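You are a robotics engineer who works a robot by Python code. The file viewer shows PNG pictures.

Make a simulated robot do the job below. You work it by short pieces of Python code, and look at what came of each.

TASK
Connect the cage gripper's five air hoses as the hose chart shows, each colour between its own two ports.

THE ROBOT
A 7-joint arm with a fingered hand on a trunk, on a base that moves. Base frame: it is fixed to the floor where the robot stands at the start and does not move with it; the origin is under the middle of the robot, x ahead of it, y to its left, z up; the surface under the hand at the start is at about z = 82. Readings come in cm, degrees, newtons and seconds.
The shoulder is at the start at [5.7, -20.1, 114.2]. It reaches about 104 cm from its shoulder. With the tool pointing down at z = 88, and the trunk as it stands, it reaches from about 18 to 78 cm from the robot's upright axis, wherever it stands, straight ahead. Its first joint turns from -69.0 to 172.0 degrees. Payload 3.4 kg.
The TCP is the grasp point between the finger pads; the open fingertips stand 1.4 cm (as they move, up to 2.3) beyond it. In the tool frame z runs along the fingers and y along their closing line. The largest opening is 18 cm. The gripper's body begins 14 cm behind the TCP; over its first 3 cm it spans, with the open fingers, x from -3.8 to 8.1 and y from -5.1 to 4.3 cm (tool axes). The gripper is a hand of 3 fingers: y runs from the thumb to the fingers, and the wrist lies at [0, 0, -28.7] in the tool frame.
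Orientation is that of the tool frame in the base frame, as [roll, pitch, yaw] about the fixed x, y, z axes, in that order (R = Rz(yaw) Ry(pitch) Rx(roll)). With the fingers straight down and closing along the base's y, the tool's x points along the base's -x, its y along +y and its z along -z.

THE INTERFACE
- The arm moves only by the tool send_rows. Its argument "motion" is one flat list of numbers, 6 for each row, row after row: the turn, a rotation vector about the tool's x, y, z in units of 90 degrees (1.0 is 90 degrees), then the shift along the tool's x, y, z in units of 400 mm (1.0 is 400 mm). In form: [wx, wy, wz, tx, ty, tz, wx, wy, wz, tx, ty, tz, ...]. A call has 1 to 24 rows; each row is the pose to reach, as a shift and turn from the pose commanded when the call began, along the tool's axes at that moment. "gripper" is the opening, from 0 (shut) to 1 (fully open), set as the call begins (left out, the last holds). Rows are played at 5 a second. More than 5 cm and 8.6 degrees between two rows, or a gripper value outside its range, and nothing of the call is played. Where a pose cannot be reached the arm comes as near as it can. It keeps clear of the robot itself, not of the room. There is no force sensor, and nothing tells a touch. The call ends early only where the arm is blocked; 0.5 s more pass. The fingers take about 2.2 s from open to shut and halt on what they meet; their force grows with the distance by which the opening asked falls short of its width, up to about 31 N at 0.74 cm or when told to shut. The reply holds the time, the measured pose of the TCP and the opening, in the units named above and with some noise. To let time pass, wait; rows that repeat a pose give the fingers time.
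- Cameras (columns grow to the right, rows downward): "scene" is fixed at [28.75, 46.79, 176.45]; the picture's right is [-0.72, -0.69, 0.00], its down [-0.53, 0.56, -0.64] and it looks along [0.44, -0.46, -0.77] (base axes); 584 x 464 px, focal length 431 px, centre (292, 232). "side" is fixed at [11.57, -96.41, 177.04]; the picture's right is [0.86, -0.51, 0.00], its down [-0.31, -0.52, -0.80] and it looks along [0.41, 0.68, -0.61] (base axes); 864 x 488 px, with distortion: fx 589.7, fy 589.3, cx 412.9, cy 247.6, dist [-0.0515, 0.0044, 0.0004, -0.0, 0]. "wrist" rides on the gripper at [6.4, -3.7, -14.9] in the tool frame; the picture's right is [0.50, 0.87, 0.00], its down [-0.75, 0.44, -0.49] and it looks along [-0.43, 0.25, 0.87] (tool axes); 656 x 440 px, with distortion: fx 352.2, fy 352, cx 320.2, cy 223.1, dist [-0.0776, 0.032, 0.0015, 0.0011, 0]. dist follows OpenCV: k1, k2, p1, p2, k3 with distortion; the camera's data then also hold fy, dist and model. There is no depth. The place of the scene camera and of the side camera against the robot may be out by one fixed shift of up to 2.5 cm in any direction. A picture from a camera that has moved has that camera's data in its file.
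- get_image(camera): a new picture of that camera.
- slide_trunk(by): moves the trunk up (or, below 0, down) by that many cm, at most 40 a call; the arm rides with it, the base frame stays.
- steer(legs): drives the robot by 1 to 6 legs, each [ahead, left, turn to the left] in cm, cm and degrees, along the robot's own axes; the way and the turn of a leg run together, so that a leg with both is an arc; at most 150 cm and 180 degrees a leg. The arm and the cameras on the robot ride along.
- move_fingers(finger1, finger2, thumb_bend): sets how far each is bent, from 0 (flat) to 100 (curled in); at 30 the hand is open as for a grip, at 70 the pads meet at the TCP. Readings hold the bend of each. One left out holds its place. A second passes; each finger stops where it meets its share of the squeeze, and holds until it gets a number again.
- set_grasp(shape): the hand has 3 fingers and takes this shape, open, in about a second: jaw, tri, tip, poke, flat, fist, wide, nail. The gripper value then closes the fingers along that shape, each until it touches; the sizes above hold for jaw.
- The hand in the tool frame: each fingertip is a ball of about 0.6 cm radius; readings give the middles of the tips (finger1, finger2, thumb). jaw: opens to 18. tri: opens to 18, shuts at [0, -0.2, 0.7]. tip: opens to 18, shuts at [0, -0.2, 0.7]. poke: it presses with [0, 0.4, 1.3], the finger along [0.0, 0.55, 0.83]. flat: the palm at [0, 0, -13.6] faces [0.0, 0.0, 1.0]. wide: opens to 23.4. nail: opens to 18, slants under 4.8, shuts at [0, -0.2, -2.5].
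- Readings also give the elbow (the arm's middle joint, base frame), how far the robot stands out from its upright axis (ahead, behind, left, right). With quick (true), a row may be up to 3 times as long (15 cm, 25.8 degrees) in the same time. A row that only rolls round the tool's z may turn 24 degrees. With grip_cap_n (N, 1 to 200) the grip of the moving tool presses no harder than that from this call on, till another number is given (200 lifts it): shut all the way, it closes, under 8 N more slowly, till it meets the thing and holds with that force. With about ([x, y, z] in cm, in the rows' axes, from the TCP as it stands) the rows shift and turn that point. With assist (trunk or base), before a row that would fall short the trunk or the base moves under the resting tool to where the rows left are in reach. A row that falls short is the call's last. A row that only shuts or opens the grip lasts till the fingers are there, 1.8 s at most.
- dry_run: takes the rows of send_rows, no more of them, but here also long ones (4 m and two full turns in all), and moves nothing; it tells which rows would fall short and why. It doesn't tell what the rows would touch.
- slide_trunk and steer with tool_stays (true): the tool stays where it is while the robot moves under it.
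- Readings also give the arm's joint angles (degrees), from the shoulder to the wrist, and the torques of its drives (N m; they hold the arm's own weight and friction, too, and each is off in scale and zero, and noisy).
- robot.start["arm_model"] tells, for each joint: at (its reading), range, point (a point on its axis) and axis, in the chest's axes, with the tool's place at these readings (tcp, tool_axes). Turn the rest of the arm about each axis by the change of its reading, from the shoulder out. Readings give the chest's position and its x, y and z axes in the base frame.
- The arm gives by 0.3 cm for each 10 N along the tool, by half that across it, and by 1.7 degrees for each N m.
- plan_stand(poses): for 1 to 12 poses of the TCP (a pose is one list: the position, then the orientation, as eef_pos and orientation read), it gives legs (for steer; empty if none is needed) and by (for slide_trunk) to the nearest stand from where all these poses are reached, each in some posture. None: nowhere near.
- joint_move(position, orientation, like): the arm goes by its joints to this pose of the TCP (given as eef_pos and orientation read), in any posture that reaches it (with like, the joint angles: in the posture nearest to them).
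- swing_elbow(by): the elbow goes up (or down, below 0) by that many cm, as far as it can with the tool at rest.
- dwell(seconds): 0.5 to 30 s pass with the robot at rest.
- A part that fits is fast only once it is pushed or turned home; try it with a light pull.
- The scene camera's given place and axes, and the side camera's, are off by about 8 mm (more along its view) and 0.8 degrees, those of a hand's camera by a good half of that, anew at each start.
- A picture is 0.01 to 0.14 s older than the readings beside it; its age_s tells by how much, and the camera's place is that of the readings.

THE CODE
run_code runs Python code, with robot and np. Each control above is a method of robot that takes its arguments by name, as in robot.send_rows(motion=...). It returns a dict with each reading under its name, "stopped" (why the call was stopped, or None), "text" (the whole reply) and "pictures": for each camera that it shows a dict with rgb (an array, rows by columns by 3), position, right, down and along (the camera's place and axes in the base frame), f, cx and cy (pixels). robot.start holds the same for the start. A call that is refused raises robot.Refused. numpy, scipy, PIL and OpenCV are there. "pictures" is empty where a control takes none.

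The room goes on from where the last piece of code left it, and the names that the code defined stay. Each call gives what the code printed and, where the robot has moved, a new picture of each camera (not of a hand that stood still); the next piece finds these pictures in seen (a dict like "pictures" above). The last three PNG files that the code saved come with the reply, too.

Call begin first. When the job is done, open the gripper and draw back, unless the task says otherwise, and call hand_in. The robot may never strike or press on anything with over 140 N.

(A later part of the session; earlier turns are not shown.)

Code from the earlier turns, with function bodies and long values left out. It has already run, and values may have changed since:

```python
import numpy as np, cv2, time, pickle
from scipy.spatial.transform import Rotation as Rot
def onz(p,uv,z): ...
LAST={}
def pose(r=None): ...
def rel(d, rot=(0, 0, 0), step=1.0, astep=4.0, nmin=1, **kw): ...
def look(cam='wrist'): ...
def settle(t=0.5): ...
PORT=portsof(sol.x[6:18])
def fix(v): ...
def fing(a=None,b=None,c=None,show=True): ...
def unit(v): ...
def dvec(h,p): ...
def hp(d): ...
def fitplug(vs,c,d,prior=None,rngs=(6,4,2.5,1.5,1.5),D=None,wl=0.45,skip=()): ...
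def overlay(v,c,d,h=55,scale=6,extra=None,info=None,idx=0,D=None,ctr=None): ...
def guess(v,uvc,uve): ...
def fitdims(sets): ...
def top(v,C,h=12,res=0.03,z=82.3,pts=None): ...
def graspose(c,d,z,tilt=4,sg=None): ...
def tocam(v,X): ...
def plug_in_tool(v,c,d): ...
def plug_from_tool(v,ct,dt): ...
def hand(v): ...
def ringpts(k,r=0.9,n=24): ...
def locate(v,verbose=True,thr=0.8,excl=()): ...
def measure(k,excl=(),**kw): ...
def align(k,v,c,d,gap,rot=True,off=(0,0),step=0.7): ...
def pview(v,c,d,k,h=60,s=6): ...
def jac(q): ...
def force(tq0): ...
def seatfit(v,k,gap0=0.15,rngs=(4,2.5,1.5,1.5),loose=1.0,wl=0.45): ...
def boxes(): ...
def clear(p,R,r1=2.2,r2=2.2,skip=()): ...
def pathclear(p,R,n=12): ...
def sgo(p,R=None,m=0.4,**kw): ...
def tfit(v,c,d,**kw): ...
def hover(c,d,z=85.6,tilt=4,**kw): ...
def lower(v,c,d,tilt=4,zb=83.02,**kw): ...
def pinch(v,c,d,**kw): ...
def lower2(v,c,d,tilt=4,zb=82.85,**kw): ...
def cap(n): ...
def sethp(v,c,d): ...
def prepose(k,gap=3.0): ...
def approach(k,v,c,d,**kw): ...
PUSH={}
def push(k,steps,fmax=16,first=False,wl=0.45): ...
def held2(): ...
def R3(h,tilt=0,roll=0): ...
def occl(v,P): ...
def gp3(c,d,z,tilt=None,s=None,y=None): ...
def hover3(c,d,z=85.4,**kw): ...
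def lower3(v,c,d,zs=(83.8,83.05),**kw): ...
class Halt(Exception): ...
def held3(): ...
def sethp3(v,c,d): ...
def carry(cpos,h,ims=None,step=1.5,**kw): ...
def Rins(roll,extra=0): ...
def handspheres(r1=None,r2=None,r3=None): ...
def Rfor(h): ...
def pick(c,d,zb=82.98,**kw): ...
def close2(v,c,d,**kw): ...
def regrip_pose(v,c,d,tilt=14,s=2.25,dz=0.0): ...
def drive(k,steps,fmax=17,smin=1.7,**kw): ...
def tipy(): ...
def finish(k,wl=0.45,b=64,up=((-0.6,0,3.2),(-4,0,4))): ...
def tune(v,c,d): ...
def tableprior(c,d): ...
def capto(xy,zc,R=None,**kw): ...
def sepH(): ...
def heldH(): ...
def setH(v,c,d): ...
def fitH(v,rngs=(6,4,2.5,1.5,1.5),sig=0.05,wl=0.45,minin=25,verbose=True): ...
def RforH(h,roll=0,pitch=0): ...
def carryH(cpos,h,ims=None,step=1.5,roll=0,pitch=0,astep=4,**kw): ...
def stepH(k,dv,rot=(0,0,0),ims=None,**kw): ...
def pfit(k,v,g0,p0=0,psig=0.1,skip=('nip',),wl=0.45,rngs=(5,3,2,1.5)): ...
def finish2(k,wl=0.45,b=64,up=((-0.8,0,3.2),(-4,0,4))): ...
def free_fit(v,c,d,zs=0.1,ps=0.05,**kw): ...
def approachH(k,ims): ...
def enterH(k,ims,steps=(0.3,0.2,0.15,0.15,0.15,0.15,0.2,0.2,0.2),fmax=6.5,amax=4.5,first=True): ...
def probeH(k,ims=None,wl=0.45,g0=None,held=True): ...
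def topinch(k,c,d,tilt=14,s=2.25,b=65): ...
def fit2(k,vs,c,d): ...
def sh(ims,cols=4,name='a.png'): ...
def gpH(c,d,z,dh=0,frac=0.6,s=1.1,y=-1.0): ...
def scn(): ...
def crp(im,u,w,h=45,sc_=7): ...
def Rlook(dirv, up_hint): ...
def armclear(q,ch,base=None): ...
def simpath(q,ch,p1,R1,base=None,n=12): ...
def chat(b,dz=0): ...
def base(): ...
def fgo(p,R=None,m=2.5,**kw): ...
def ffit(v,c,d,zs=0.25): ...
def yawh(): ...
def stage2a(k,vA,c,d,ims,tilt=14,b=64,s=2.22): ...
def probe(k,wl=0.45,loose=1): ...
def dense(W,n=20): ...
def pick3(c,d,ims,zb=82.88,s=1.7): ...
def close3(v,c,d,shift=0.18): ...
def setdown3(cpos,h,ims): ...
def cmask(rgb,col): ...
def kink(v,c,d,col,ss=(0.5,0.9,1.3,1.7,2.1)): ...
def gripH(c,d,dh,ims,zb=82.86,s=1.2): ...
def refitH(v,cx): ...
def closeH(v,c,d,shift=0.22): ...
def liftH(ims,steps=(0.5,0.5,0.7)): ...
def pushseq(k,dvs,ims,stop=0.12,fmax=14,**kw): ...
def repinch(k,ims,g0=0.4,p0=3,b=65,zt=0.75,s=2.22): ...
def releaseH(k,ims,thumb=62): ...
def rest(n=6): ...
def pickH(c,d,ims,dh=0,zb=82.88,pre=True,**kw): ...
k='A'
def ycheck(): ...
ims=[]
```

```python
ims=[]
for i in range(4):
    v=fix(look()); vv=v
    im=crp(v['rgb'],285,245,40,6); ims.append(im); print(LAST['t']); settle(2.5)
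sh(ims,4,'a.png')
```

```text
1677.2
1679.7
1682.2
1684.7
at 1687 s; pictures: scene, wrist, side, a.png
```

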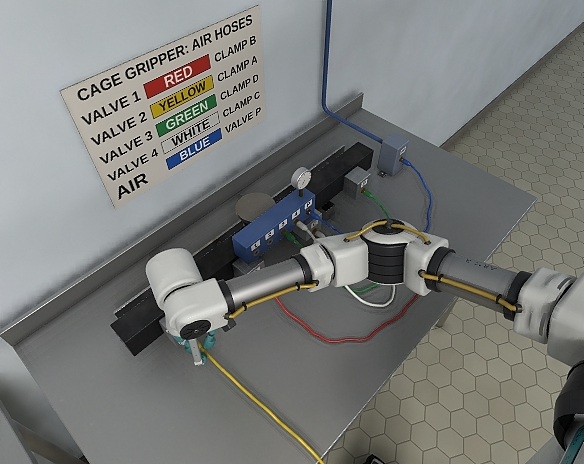

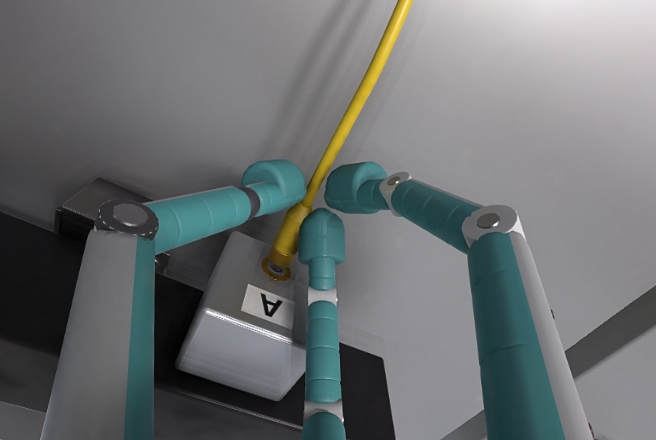

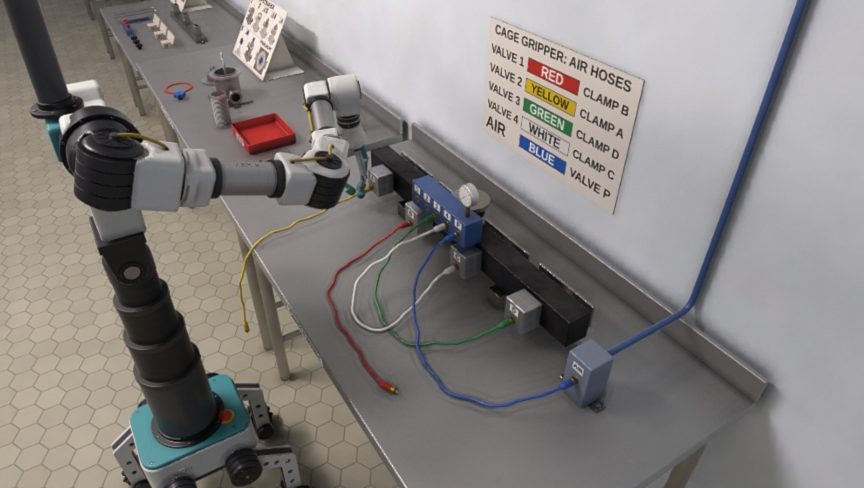

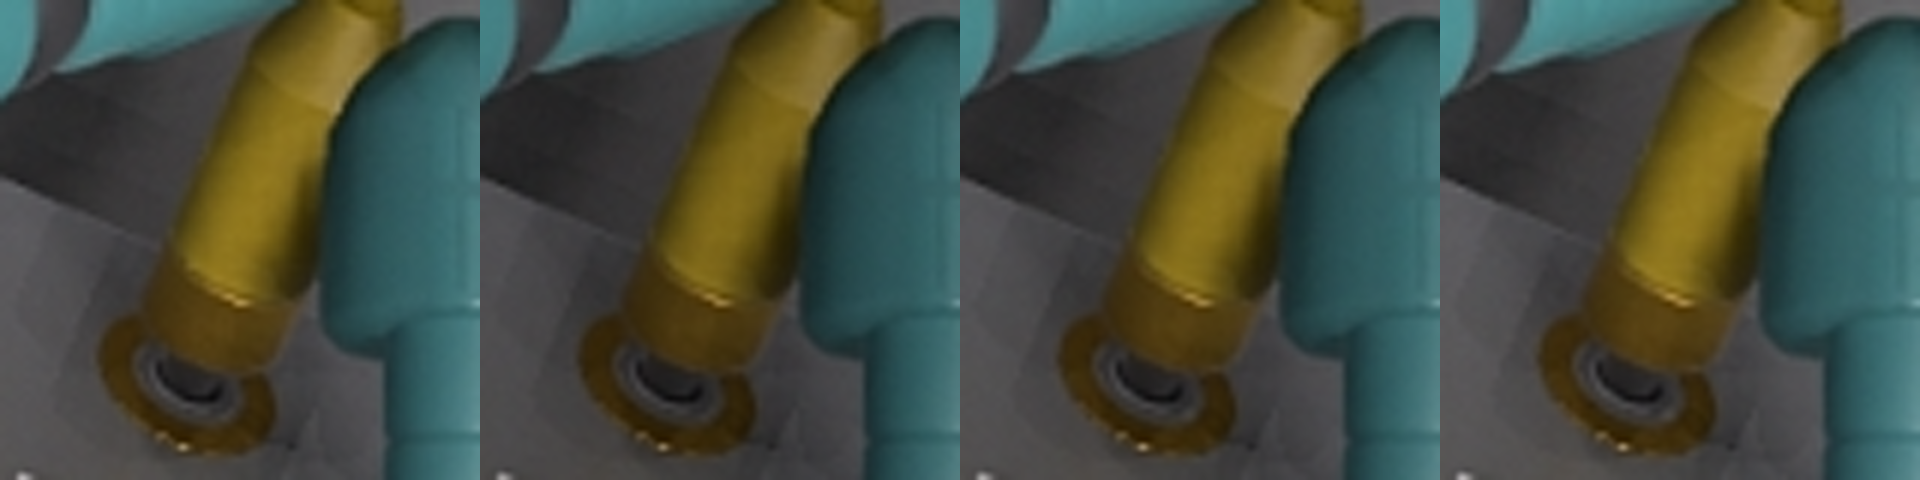

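```python
ims=[]
try:
    fing(69,69,62,show=False); settle(); v,c,d=probeH(k,ims,held=False,g0=0.6)
    rel([-0.3,0.1,0.7],step=0.4); rel([-1.5,0,2.5],step=1.0); settle(); v,c,d=probeH(k,ims,held=False,g0=0.6); vA=v
    v,c,d=stage2a(k,vA,c,d,ims,tilt=14,b=64)
    c2,d2=pfit(k,v,0.6,6); ims.append(pview(v,c2,d2,k,45,4))
except Halt as e: print('HALT',e)
sh(ims[-4:],4,'a.png'); print(hand(v)[0],clear(pose()[0],pose()[1]))
```

```text
gap 0.65 off [-0.08 -0.06] hp [4.2 5.4] inl 24 27 F [-0.4 -0.1 -0.2] | c [-4.15 -0.2   1.12] jt [-0.57 -0.59  1.29] tips [ 0.74  0.44  0.73 -0.74  0.44  0.67 -0.09 -2.45  0.67] sep 2.89 tcp [71.13 32.31 88.38]
gap 0.67 off [-0.04 -0.08] hp [4.  6.1] inl 39 40 F [-0.5 -0.   0.1] | c [-5.81 -0.22  4.45] jt [-2.24 -0.59  4.66] tips [ 0.74  0.44  0.73 -0.74  0.44  0.67 -0.09 -2.45  0.67] sep 2.89 tcp [69.3  32.43 91.61]
(64, 64, 0) [[1.67, 0.98, 0.7], [-1.67, 1.03, 0.74], [-0.02, -11.9, -0.58]] [64.0, 64.0, 31.0] None
gap 0.73 off [-0.08  0.  ] hp [3.7 3.6] inl 91 98 c [0.33 2.63 3.14] at y=.62 [0.2  0.62 2.76]
clear [(0.98, 'clampA', 3), (6.3, 'beam', 19), (12.49, 'clampB', 25)]
gap 0.68 off [-0.05 -0.06] hp [3.9 5.2] inl 100 109 c [0.08 2.7  1.92] at y=.62 [-0.05  0.62  1.6 ]
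clear [(0.93, 'clampA', 3), (6.24, 'beam', 19), (12.3, 'clampB', 26)]
gap 0.70 off [-0.06 -0.08] hp [3.7 5.2] inl 109 120 c [0.14 2.88 0.99] at y=.62 [-0.03  0.62  0.65]
[0.029 0.324 0.001] [[1.67, 0.98, 0.7], [-1.67, 1.03, 0.74], [0.03, -13.85, -1.46]]
gap 0.62 off [-0.11 -0.16] hp [4.9 8. ] inl 55 60 c [0.09 2.94 1.09] at y=.62 [-0.13  0.62  0.85]
[72.237 31.881 87.708] [(0.97, 'clampA', 3), (6.3, 'beam', 3), (12.32, 'clampB', 26)]
at 1702 s; pictures: scene, wrist, side, a.png
```

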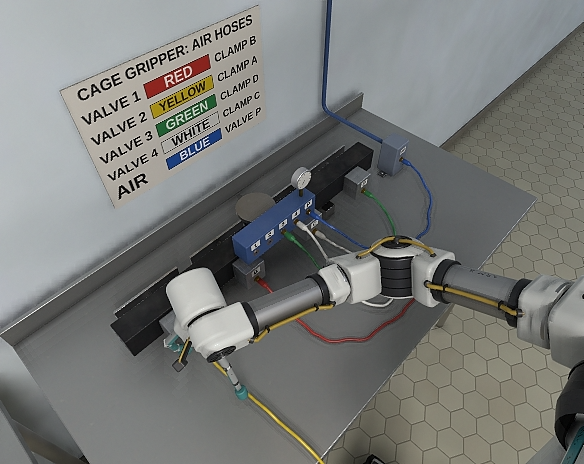

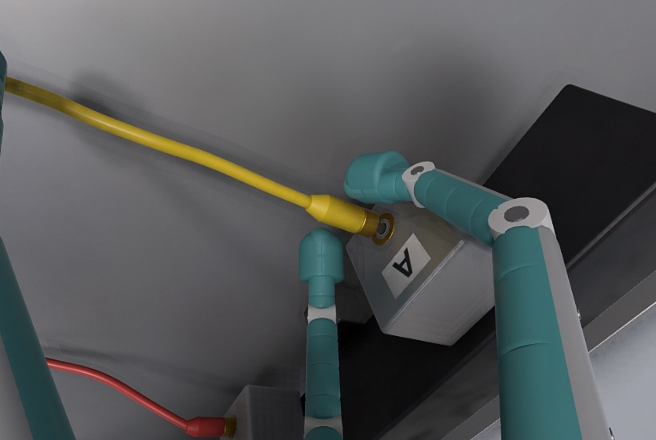

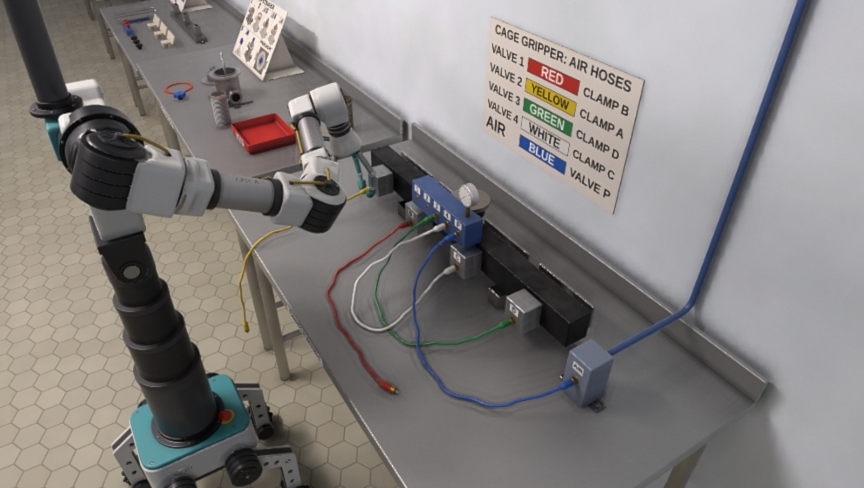

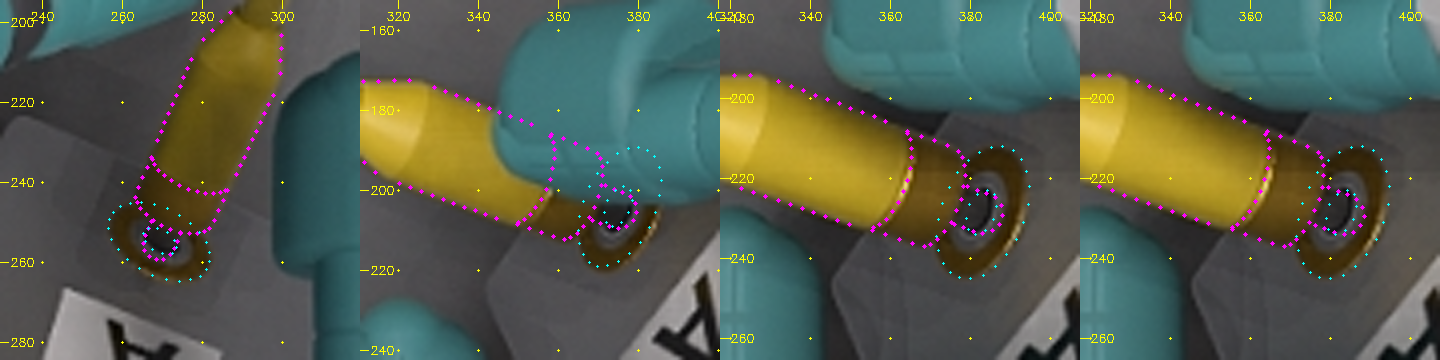

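```python
ims=[]
rel([0.1,-0.03,-0.03],step=0.3); settle()
PUSH['tq0']=np.array(LAST['joint torques'])
fing(68.2,68.2); rel([0.2,0,0.03],step=0.25); fing(69,69); rel([0.15,0,0.03],step=0.25); fing(70,70); settle(); v,c,d=probe(k); ims.append(pview(v,c,d,k,45,4))
if held2(): v,c,d=pushseq(k,[[0.25,0.1,0.15],[0.3,0.04,0.1]],ims)
sh(ims,4,'a.png')
```

```text
(68.2, 68.2, None) [[1.04, 0.43, 0.68], [-1.1, 0.36, 0.74], [0.03, -13.85, -1.46]] [68.0, 68.0, 0.0] None
(69, 69, None) [[1.28, 0.61, 0.98], [-0.78, 0.44, 0.84], [0.03, -13.85, -1.46]] [66.0, 68.0, 0.0] None
(70, 70, None) [[0.74, 0.34, 0.67], [-1.34, 0.55, 0.86], [0.03, -13.85, -1.46]] [69.0, 67.0, 0.0] None
gap 0.51 inl 15 off [-0.09  0.03] hp [ 0.5 -0.1] F [2.3 0.6 0.6] tips [ 0.74  0.34  0.67 -1.34  0.55  0.86] s 2.16 piv [0.12 0.43] tcp [72.69 31.84 87.86]
gap 0.42 inl 13 off [-0.17  0.05] hp [ 1.2 -0.9] F [5.3 1.4 1.1] tips [ 0.54  0.21  0.72 -1.34  0.55  0.86] s 2.16 piv [0.08 0.42] tcp [72.85 31.77 87.91]
gap 0.42 inl 12 off [-0.13  0.04] hp [ 1.7 -1.4] F [7.5 1.7 1. ] tips [ 0.6   0.07  0.62 -1.36  0.24  0.82] s 2.23 piv [0.   0.46] tcp [72.98 31.86 88.02]
at 1714 s; pictures: scene, wrist, side, a.png
```

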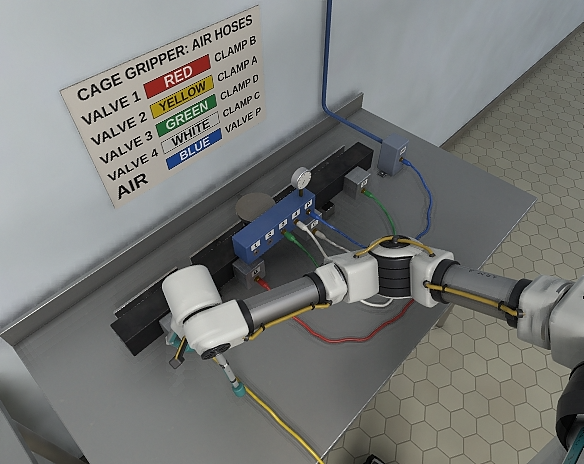

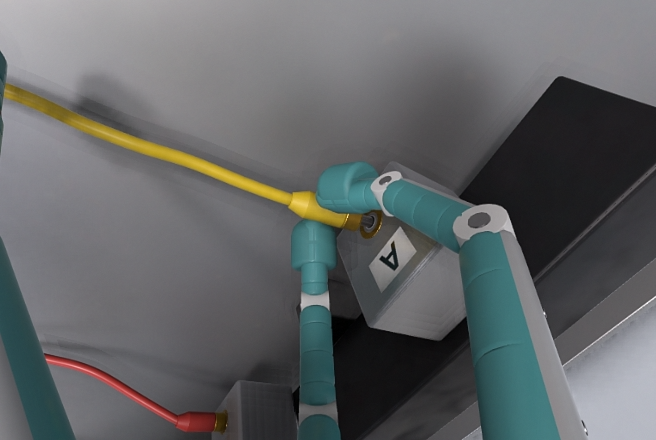

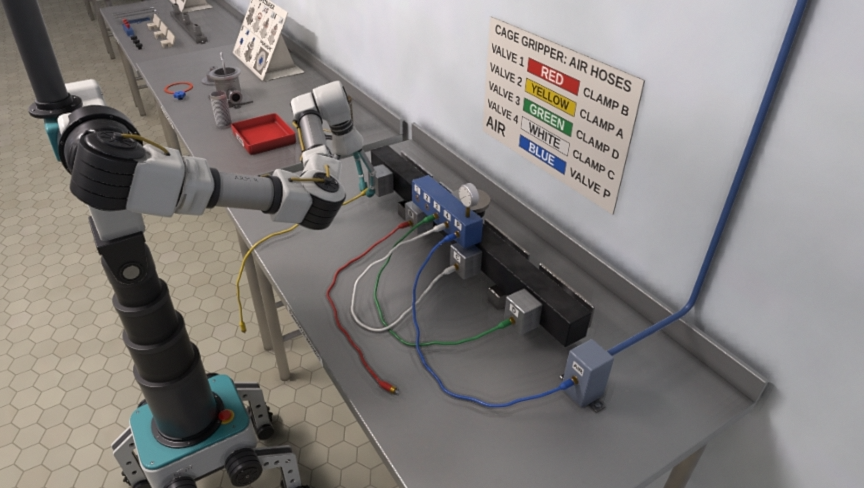

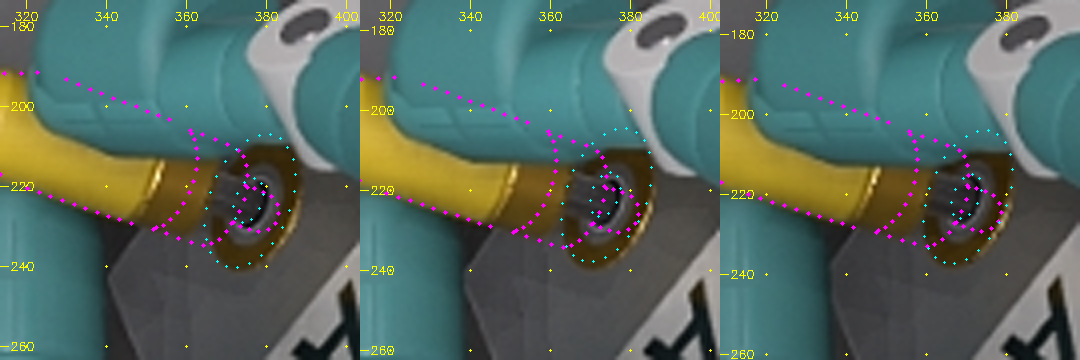

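```python
v=locate(fix(look()),verbose=True,excl=(k,)); ims=[]; res=[]
for g0,h0,p0 in ((0.85,7,8),(1.0,8,14),(0.9,4,15),(0.8,10,5)):
    def prior(c,d):
        e=c+d*(PORT[k][0]-c[0])/d[0]-PORT[k]; return np.array([e[1]/0.12,e[2]/0.1,(d[1]-0.1)/0.3,(d[2]-0.15)/0.3])
    d=dvec(h0,p0); c,d,info=fitplug([v],PORT[k]-d*g0,d,prior,rngs=(5,3,2,1.5),skip=(),wl=0.45)
    ct,dt=plug_in_tool(v,c,d); ym=v['tips'][:2,1].mean(); g=ct+dt*(ym-ct[1])/dt[1]
    print('gap %.2f'%(PORT[k][0]-c[0]),'off',np.round((c-PORT[k])[1:],2),'hp',np.round(hp(d),1),'inl',info['inl'],info['n'],'c',np.round(ct,2),'piv',np.round(g,2)); ims.append(pview(v,c,d,k,60,4))
print(v['tips'],force(PUSH['tq0'])[:3]); ims.append(crp(v['rgb'],340,210,60,4)); sh(ims,3,'a.png')
```

```text
locate [] [0. 0. 0. 0. 0. 0.] res []
gap 0.70 off [-0.2  -0.14] hp [6.9 3.5] inl 35 40 c [0.01 2.07 1.17] piv [-0.24  0.16  0.83]
gap 0.64 off [-0.27 -0.24] hp [16.6 21. ] inl 20 20 c [-0.06  2.1   1.28] piv [-0.62  0.16  1.56]
gap 0.51 off [-0.39 -0.31] hp [12.7 36.9] inl 14 17 c [-0.17  2.21  1.38] piv [-0.59  0.15  2.29]
gap 0.70 off [-0.2  -0.14] hp [6.9 3.5] inl 35 40 c [0.01 2.07 1.17] piv [-0.24  0.16  0.83]
[[  0.6    0.07   0.62]
 [ -1.36   0.24   0.82]
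 [  0.03 -13.85  -1.46]] [7.53  1.702 1.015]
at 1714 s; pictures: a.png
```

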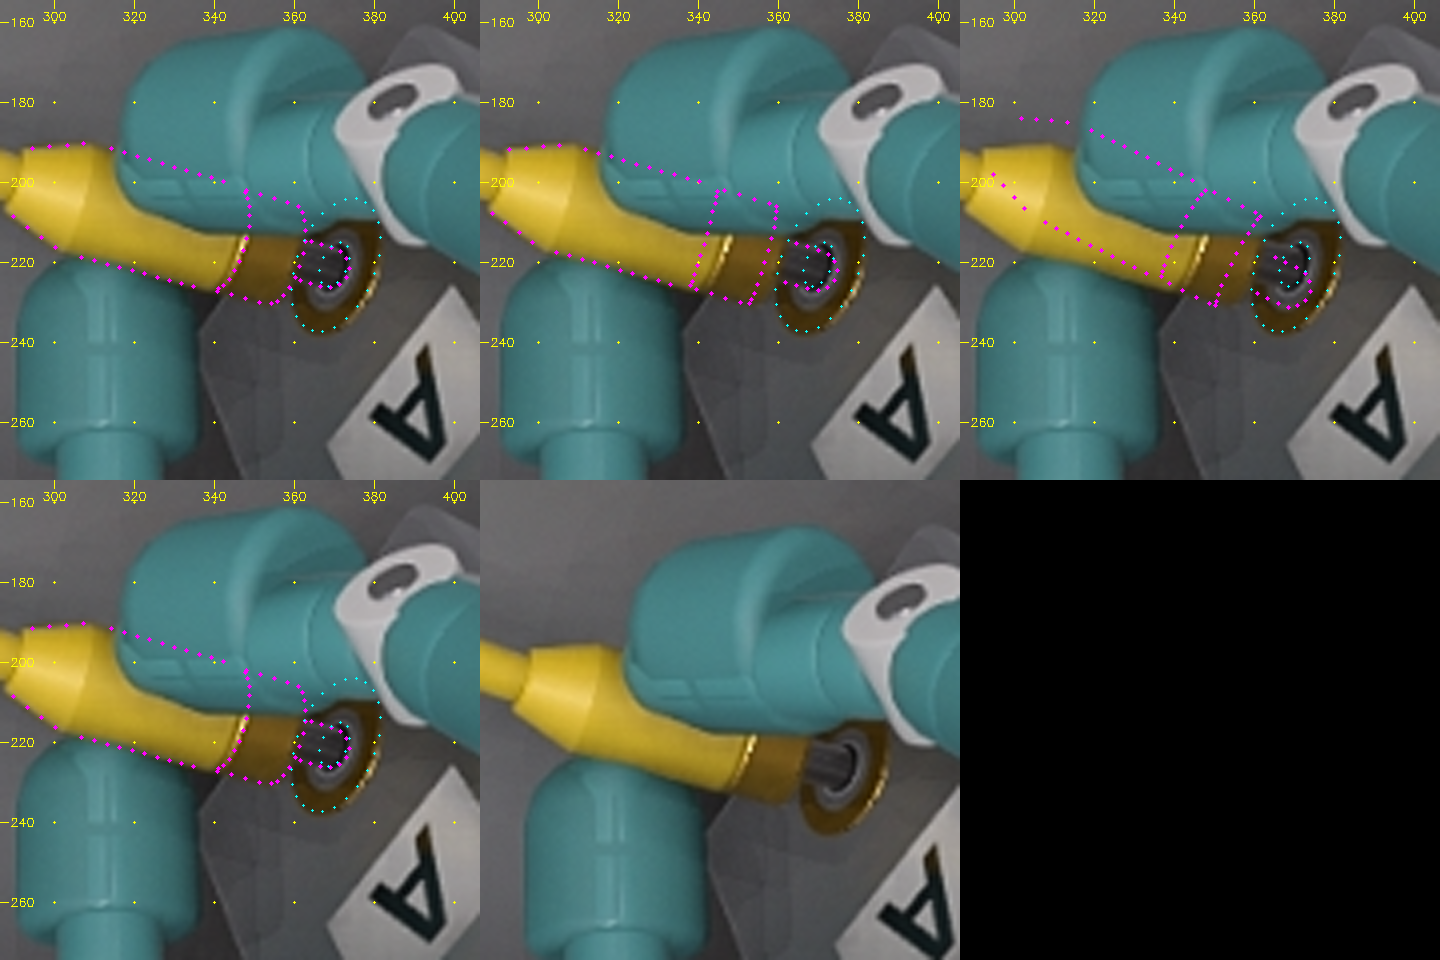

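```python
PL={'c':None}
def probe2(k,c0,d0,ims=None):
    v=locate(fix(look()),verbose=False,excl=(k,)); F=force(PUSH['tq0']); cands=[]; ym=v['tips'][:2,1].mean()
    def prior(c,d):
        e=c+d*(PORT[k][0]-c[0])/d[0]-PORT[k]; a,b=plug_in_tool(v,c,d); g=a+b*(ym-a[1])/b[1]
        return np.array([e[1]/0.12,e[2]/0.1,(d[1])/0.3,(d[2]-0.05)/0.15,(g[2]-0.8)/0.3])
    for dg in (0,0.15,0.3):
        c,d,info=fitplug([v],c0+d0*dg,d0,prior,rngs=(5,3,2,1.5),skip=('nip',),wl=0.45); cands.append((info['inl'],c,d,info))
    _,c,d,info=max(cands,key=lambda t:t[0]); ct,dt=plug_in_tool(v,c,d); g=ct+dt*(ym-ct[1])/dt[1]; PUSH['gap']=PORT[k][0]-c[0]; PUSH['F']=F[0]
    print('gap %.2f'%PUSH['gap'],'inl',info['inl'],info['n'],'off',np.round((c-PORT[k])[1:],2),'hp',np.round(hp(d),1),'F',np.round(F[:3],1),'tips',v['tips'][:2].ravel(),'s %.2f'%(ct[1]-ym),'piv',np.round(g[[0,2]],2),'tcp',np.round(hand(v)[0],2))
    if ims is not None: ims.append(pview(v,c,d,k,45,4))
    return v,c,d
ims=[]
for dv in ([0,0.14,0.04],[0,0.14,0.04],[0.03,0.1,0.02]):
    rel(dv,step=0.2); settle(); v,c,d=probe2(k,c,d,ims)
    if not held2() or hp(d)[0]<1.5: break
sh(ims,3,'a.png')
```

```text
gap 0.65 inl 31 35 off [-0.08 -0.17] hp [5.  3.2] F [6.9 2.1 1.2] tips [ 0.6   0.07  0.62 -1.36  0.24  0.82] s 1.91 piv [-0.24  0.8 ] tcp [73.05 32.05 87.97]
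gap 0.64 inl 32 35 off [-0.12 -0.09] hp [3.5 2.2] F [6.5 2.1 1.2] tips [ 0.6   0.07  0.62 -1.36  0.24  0.82] s 1.90 piv [-0.25  0.81] tcp [73.05 32.07 88.1 ]
gap 0.70 inl 31 35 off [-0.08 -0.08] hp [1.3 2.1] F [6.6 2.3 1. ] tips [ 0.6   0.07  0.62 -1.41  0.2   0.82] s 1.90 piv [-0.25  0.79] tcp [73.02 32.19 88.1 ]
at 1717 s; pictures: scene, wrist, side, a.png
```

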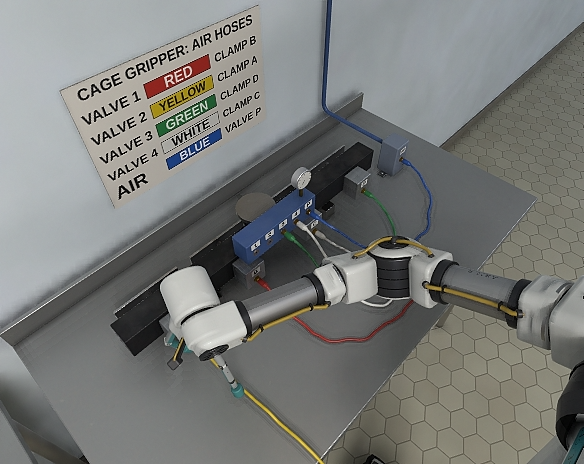

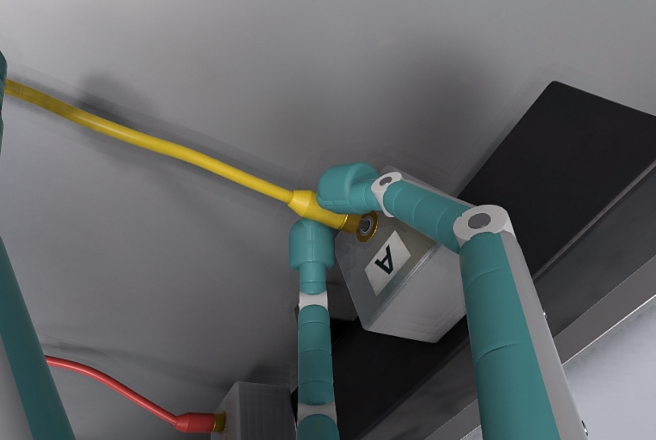

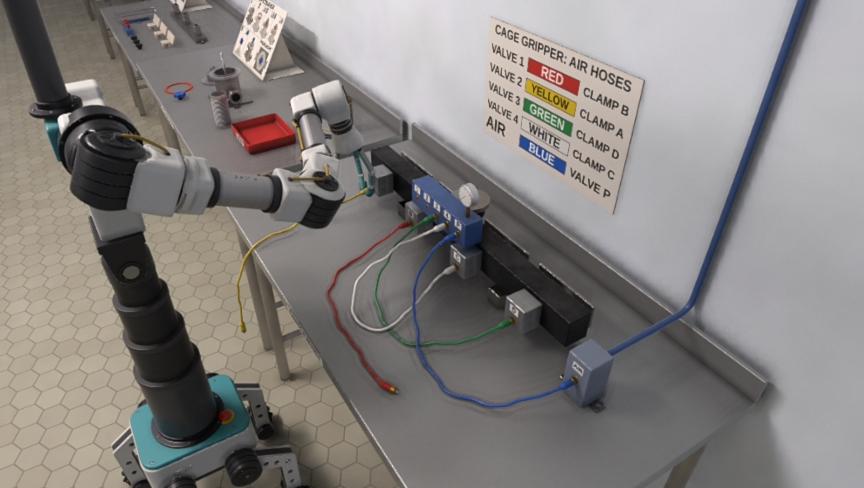

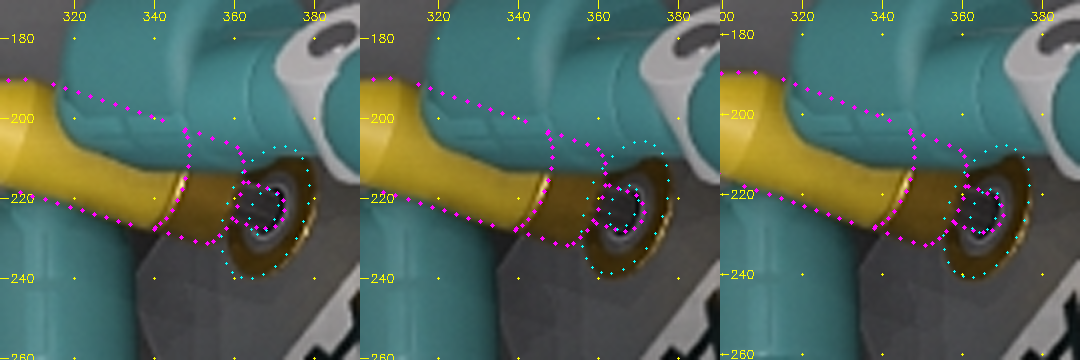

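```python
ims=[]
for dv in ([0.2,-0.03,0.02],[0.2,0,0.02],[0.2,0,0.0]):
    rel(dv,step=0.2); settle(); v,c,d=probe2(k,c,d,ims)
    ct,dt=plug_in_tool(v,c,d)
    if not held2() or PUSH['F']>10 or ct[1]-v['tips'][:2,1].mean()<1.7: break
sh(ims,3,'a.png')
```

```text
gap 0.62 inl 31 37 off [-0.04 -0.11] hp [0.5 1.1] F [9.3 2.  0.5] tips [ 0.6   0.07  0.62 -1.45  0.09  0.88] s 1.84 piv [-0.24  0.77] tcp [73.21 32.24 88.11]
gap 0.55 inl 31 35 off [-0.04 -0.14] hp [1.6 4.6] F [10.2  2.   0.7] tips [ 0.51  0.01  0.61 -1.35 -0.07  0.9 ] s 1.87 piv [-0.33  0.91] tcp [73.35 32.29 88.12]
at 1720 s; pictures: scene, wrist, side, a.png
```

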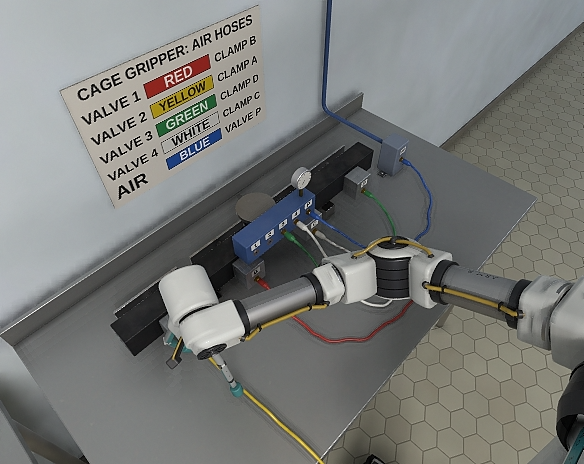

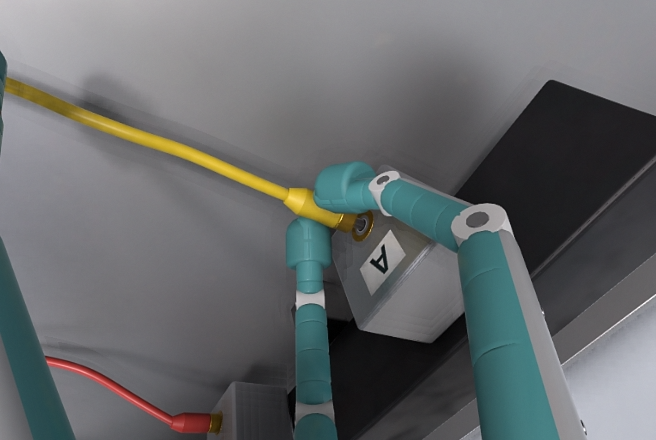

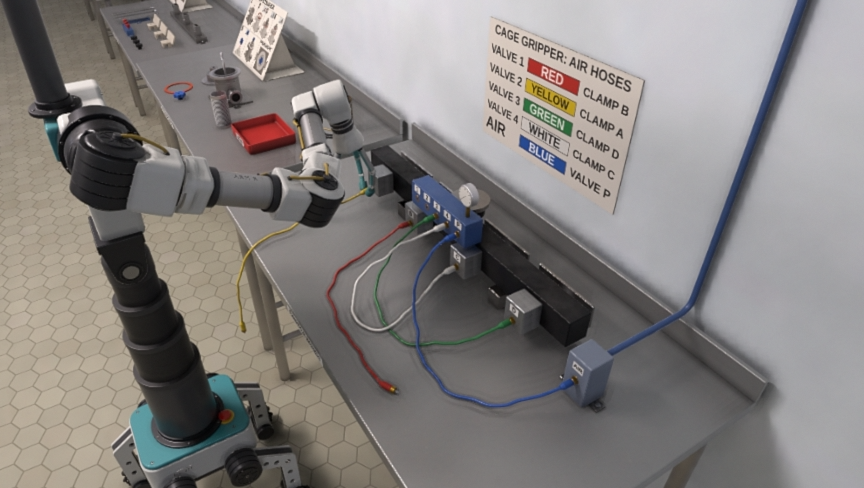

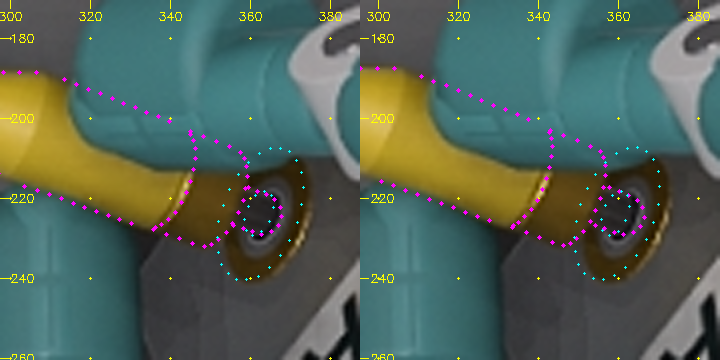

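```python
ims=[]
for dv in ([0.2,0.0,0.05],[0.2,0,0.02],[0.2,0,0.0]):
    rel(dv,step=0.2); settle(); v,c,d=probe2(k,c,d,ims)
    ct,dt=plug_in_tool(v,c,d)
    if not held2() or PUSH['F']>13.5 or ct[1]-v['tips'][:2,1].mean()<1.68 or PUSH['gap']<0.12: break
sh(ims,3,'a.png')
```

```text
gap 0.18 inl 1 1 off [ 0.01 -0.  ] hp [-1.4  2.1] F [ 3.4 -1.2 -0. ] tips [-0.4   0.83  0.66 -0.19 -0.29  0.58] s 1.47 piv [-0.38  0.84] tcp [73.82 32.47 88.21]
at 1722 s; pictures: scene, wrist, side, a.png
```

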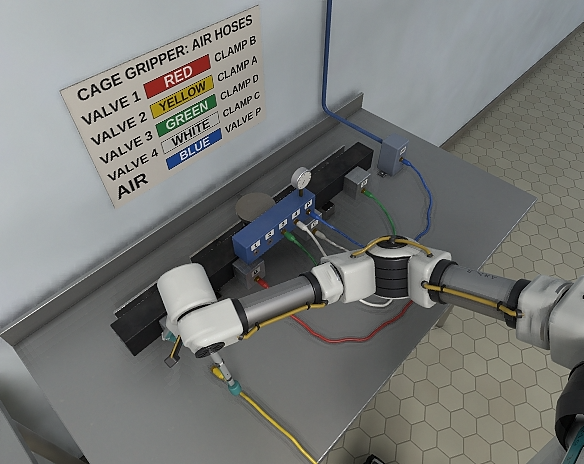

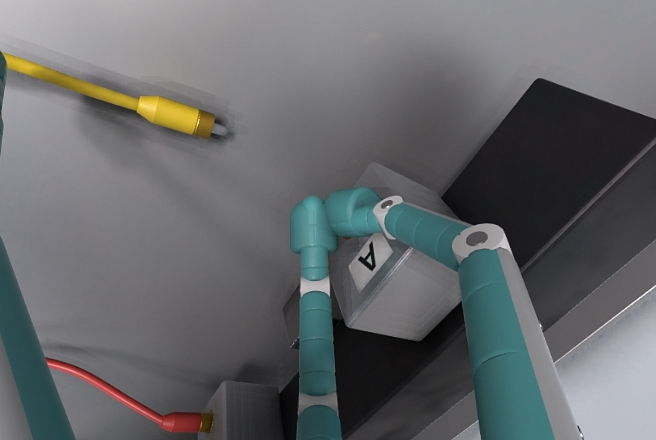

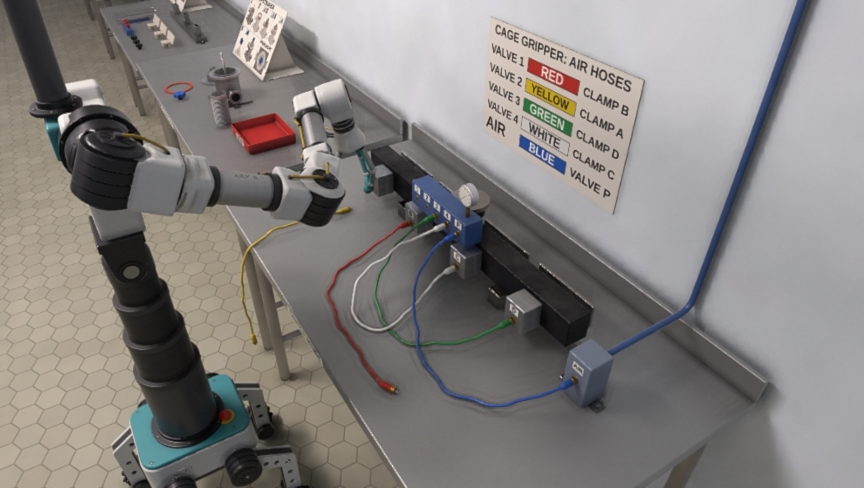

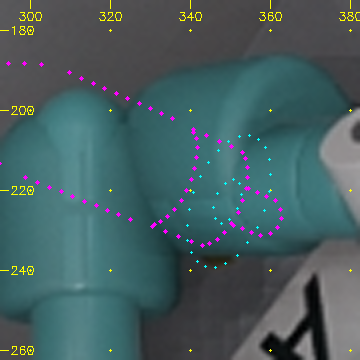

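```python
va=fix(look()); rel([-1.5,0,0.3],step=1.0); fing(66,66); vb=fix(look())
def ypl(v):
    M=cmask(v['rgb'],'yellow'); return M
for vv in (va,vb):
    M=ypl(vv); M[200:]=0; M[:,330:]=0; ys,xs=np.nonzero(M>0.4)
    if len(xs): i=np.argsort(xs)[-10:]; print(onz(vv,(xs[i].mean(),ys[i].mean()),82.7))
    else: print('gone')
```

```text
(66, 66, None) [[1.34, 0.76, 0.84], [-1.29, 0.88, 0.72], [0.03, -13.85, -1.46]] [66.0, 66.0, 0.0] None
[61.361 29.968 82.7  ]
[61.319 29.863 82.7  ]
at 1729 s; pictures: scene, wrist, side
```

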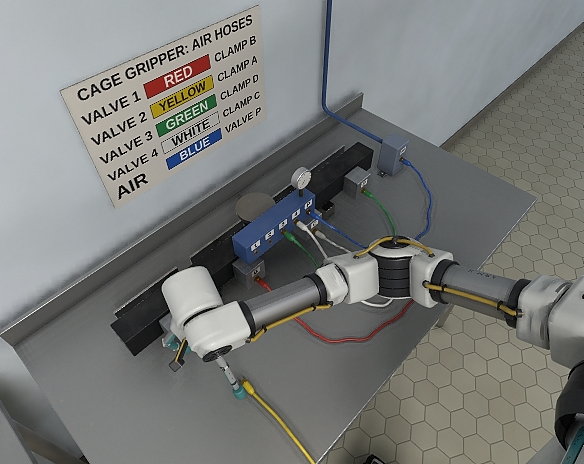

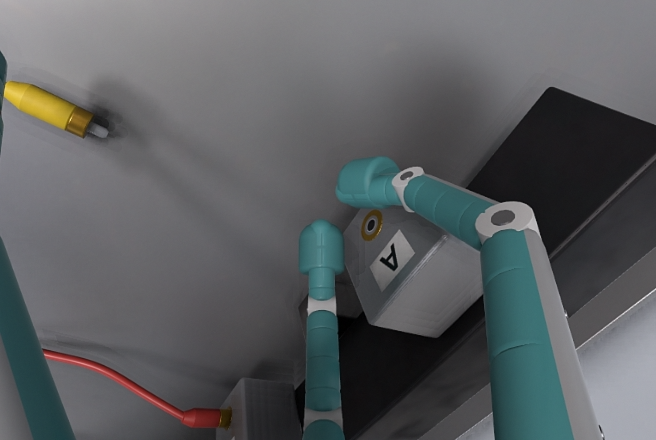

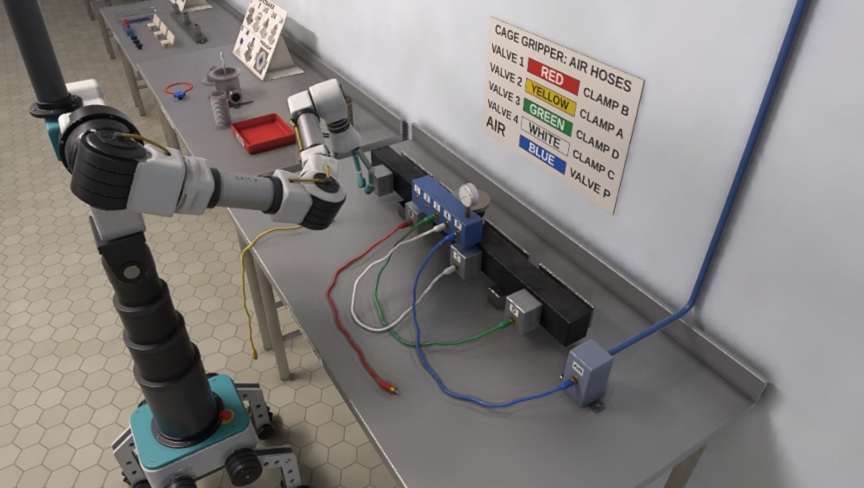

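```python
ims=[]
try:
    c,d=guess(vb,(88,124),(6,90)); print(c,hp(d))
    rel([-3,-1,4.5],step=2.5)
    fing(69,69,60,show=False)
    p,R=gp3(c,d,86.0,tilt=0,s=1.7,y=-1.2)
    if not (sgo(p+[0,0,4],R,step=2.5,astep=8)): raise Halt('move')
    settle(); v=fix(look()); ims.append(crp(v['rgb'],305,190,70,4))
    M=cmask(v['rgb'],'yellow'); ys,xs=np.nonzero(M>0.4); P=np.array([onz(v,(a,b),82.7) for a,b in zip(xs[::7],ys[::7])]); P=P[(P[:,0]<70)&(P[:,0]>40)]
    tip=P[np.argsort(P[:,0])[-6:]].mean(0); print('front',tip)
    c,d=tfit(v,np.array([tip[0]-0.05,tip[1],82.68]),d); ims.append(overlay(v,c,d,70,4))
except Halt as e: print('HALT',e)
sh(ims,2,'a.png')
```

```text
[61.351 29.406 82.68 ] [-3.019  0.   ]
front [61.457 29.46  82.7  ]
table plug [61.435 29.417 82.634] [-6.445 -0.041] inl 56 60
at 1735 s; pictures: scene, wrist, side, a.png
```

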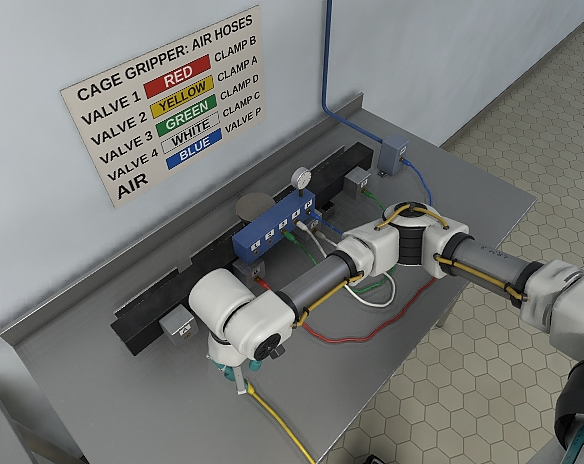

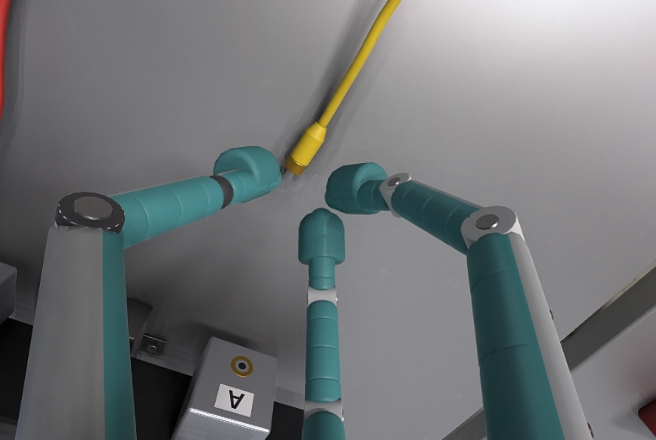

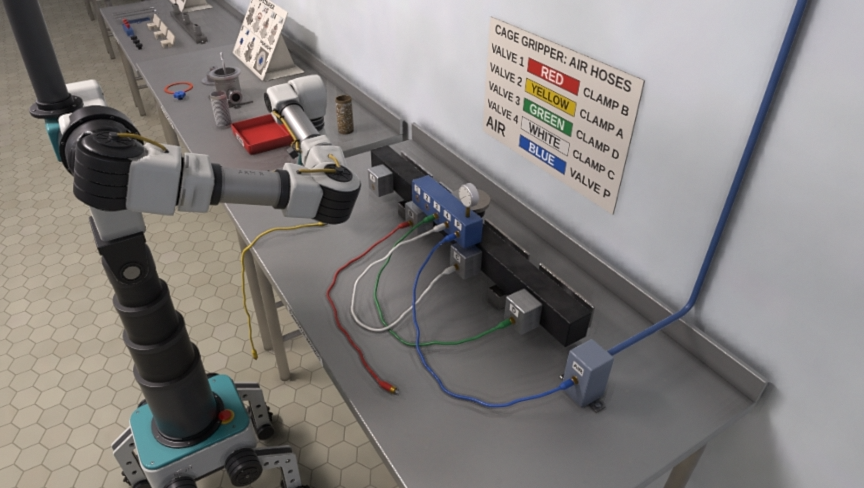

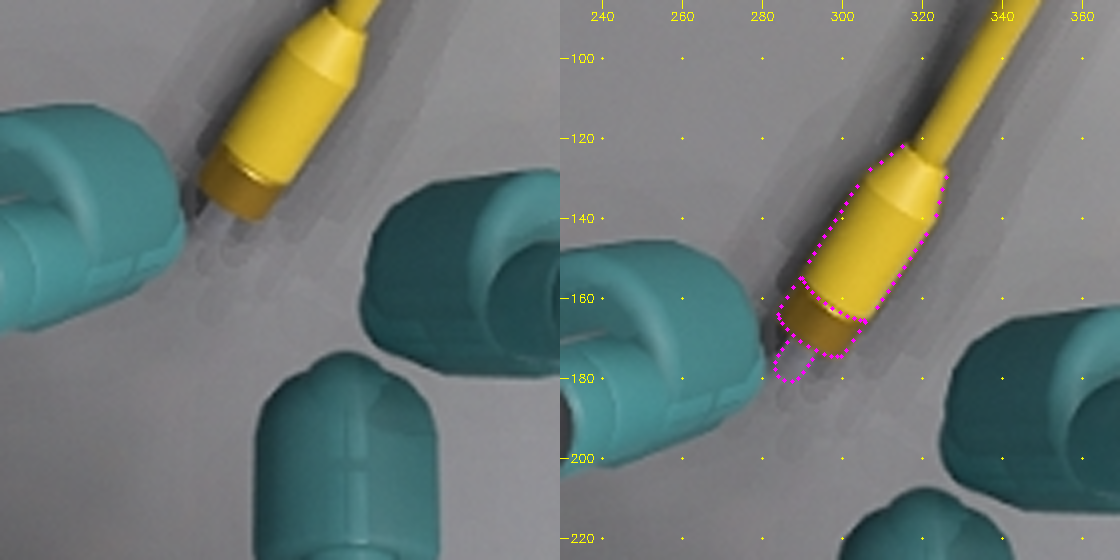

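```python
def pick3(c,d,ims,zb=82.88,s=1.7,pre=True):
    if pre: fing(69,69,60,show=False)
    p,R=gp3(c,d,85.6,tilt=0,s=s,y=-1.2); print('clear',clear(p-[0,0,2.5],R))
    if pre:
        if not sgo(p+[0,0,4],R,step=2): raise Halt('move')
        rest()
    if not sgo(p,R,step=1.2): raise Halt('move')
    rest(); v=fix(look()); c,d=tfit(v,c,d); ims.append(overlay(v,c,d,70,4))
    for z in (83.9,zb):
        p,R=gp3(c,d,z,tilt=0,s=s,y=-1.2); t,Rh=hand(v); rv=Rot.from_matrix(R@Rh.T).as_rotvec(degrees=True)
        rel(p-t,rv if z>83.5 else (0,0,0),step=0.6); rest(); v=fix(look()); c,d=tfit(v,c,d,rngs=(4,2.5,1.5,1.5))
        print('  in tool',plug_in_tool(v,c,d),'tcp',hand(v)[0],LAST['joint torques'][:4],LAST['fingertips'])
    ims.append(overlay(v,c,d,70,4)); return v,c,d
def close3(v,c,d,shift=0.18):
    cx=plug_in_tool(v,c,d)[0][0]; t,R=hand(v); rel(R@np.array([0,-shift,0]),step=0.2); settle()
    fing(71,71,70); settle(); print('sep %.2f'%sepH())
    if not (1.75<sepH()<2.4): raise Halt('no plug grip')
    v=fix(look()); c,d=plug_from_tool(v,np.array([cx-0.05,-0.5,1.0]),unit(np.array([-1,0.02,0]))); c,d=tfit(v,c,d); setH(v,c,d); return v,c,d
ims=[]
try:
    v,c,d=pick3(c,d,ims,pre=False,zb=82.86)
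    ct,dt=plug_in_tool(v,c,d)
    if abs(ct[0]+1.7)>0.4 or abs(ct[1]+1.2)>0.3: raise Halt('off')
    v,c,d=close3(v,c,d); ims.append(overlay(v,c,d,70,4))
except Halt as e: print('HALT',e)
sh(ims,3,'a.png')
```

```text
clear [(10.25, 'clampA', 26), (15.58, 'beam', 26), (17.61, 'plugB', 42)]
table plug [61.405 29.33  82.658] [-6.674  0.051] inl 51 57
table plug [61.427 29.442 82.597] [-6.434  0.021] inl 52 60
  in tool (array([-1.732, -1.155,  1.982]), array([-1.   ,  0.006,  0.   ])) tcp [59.841 30.795 84.577] [20.79, -1.93, 8.98, 3.78] [[0.77, 0.55, 0.71], [-0.88, 0.52, 0.75], [0.05, -2.84, 0.75]]
table plug [61.459 29.432 82.659] [-6.403 -0.044] inl 51 60
  in tool (array([-1.645, -1.197,  1.022]), array([-1.   ,  0.005,  0.002])) tcp [59.965 30.813 83.678] [20.72, -2.26, 8.95, 3.62] [[0.77, 0.55, 0.71], [-0.88, 0.52, 0.75], [0.05, -2.84, 0.75]]
(71, 71, 70) [[0.53, 0.32, 0.64], [-0.49, 0.31, 0.65], [-0.01, -1.68, 1.09]] [70.0, 70.0, 68.0] None
sep 1.96
table plug [61.497 29.728 82.684] [-6.435 -0.095] inl 21 31
  grip in tool [-1.606 -0.741  1.019] [-1.     0.005  0.003] joint [ 1.994 -0.759  1.01 ]
at 1742 s; pictures: scene, wrist, side, a.png
```

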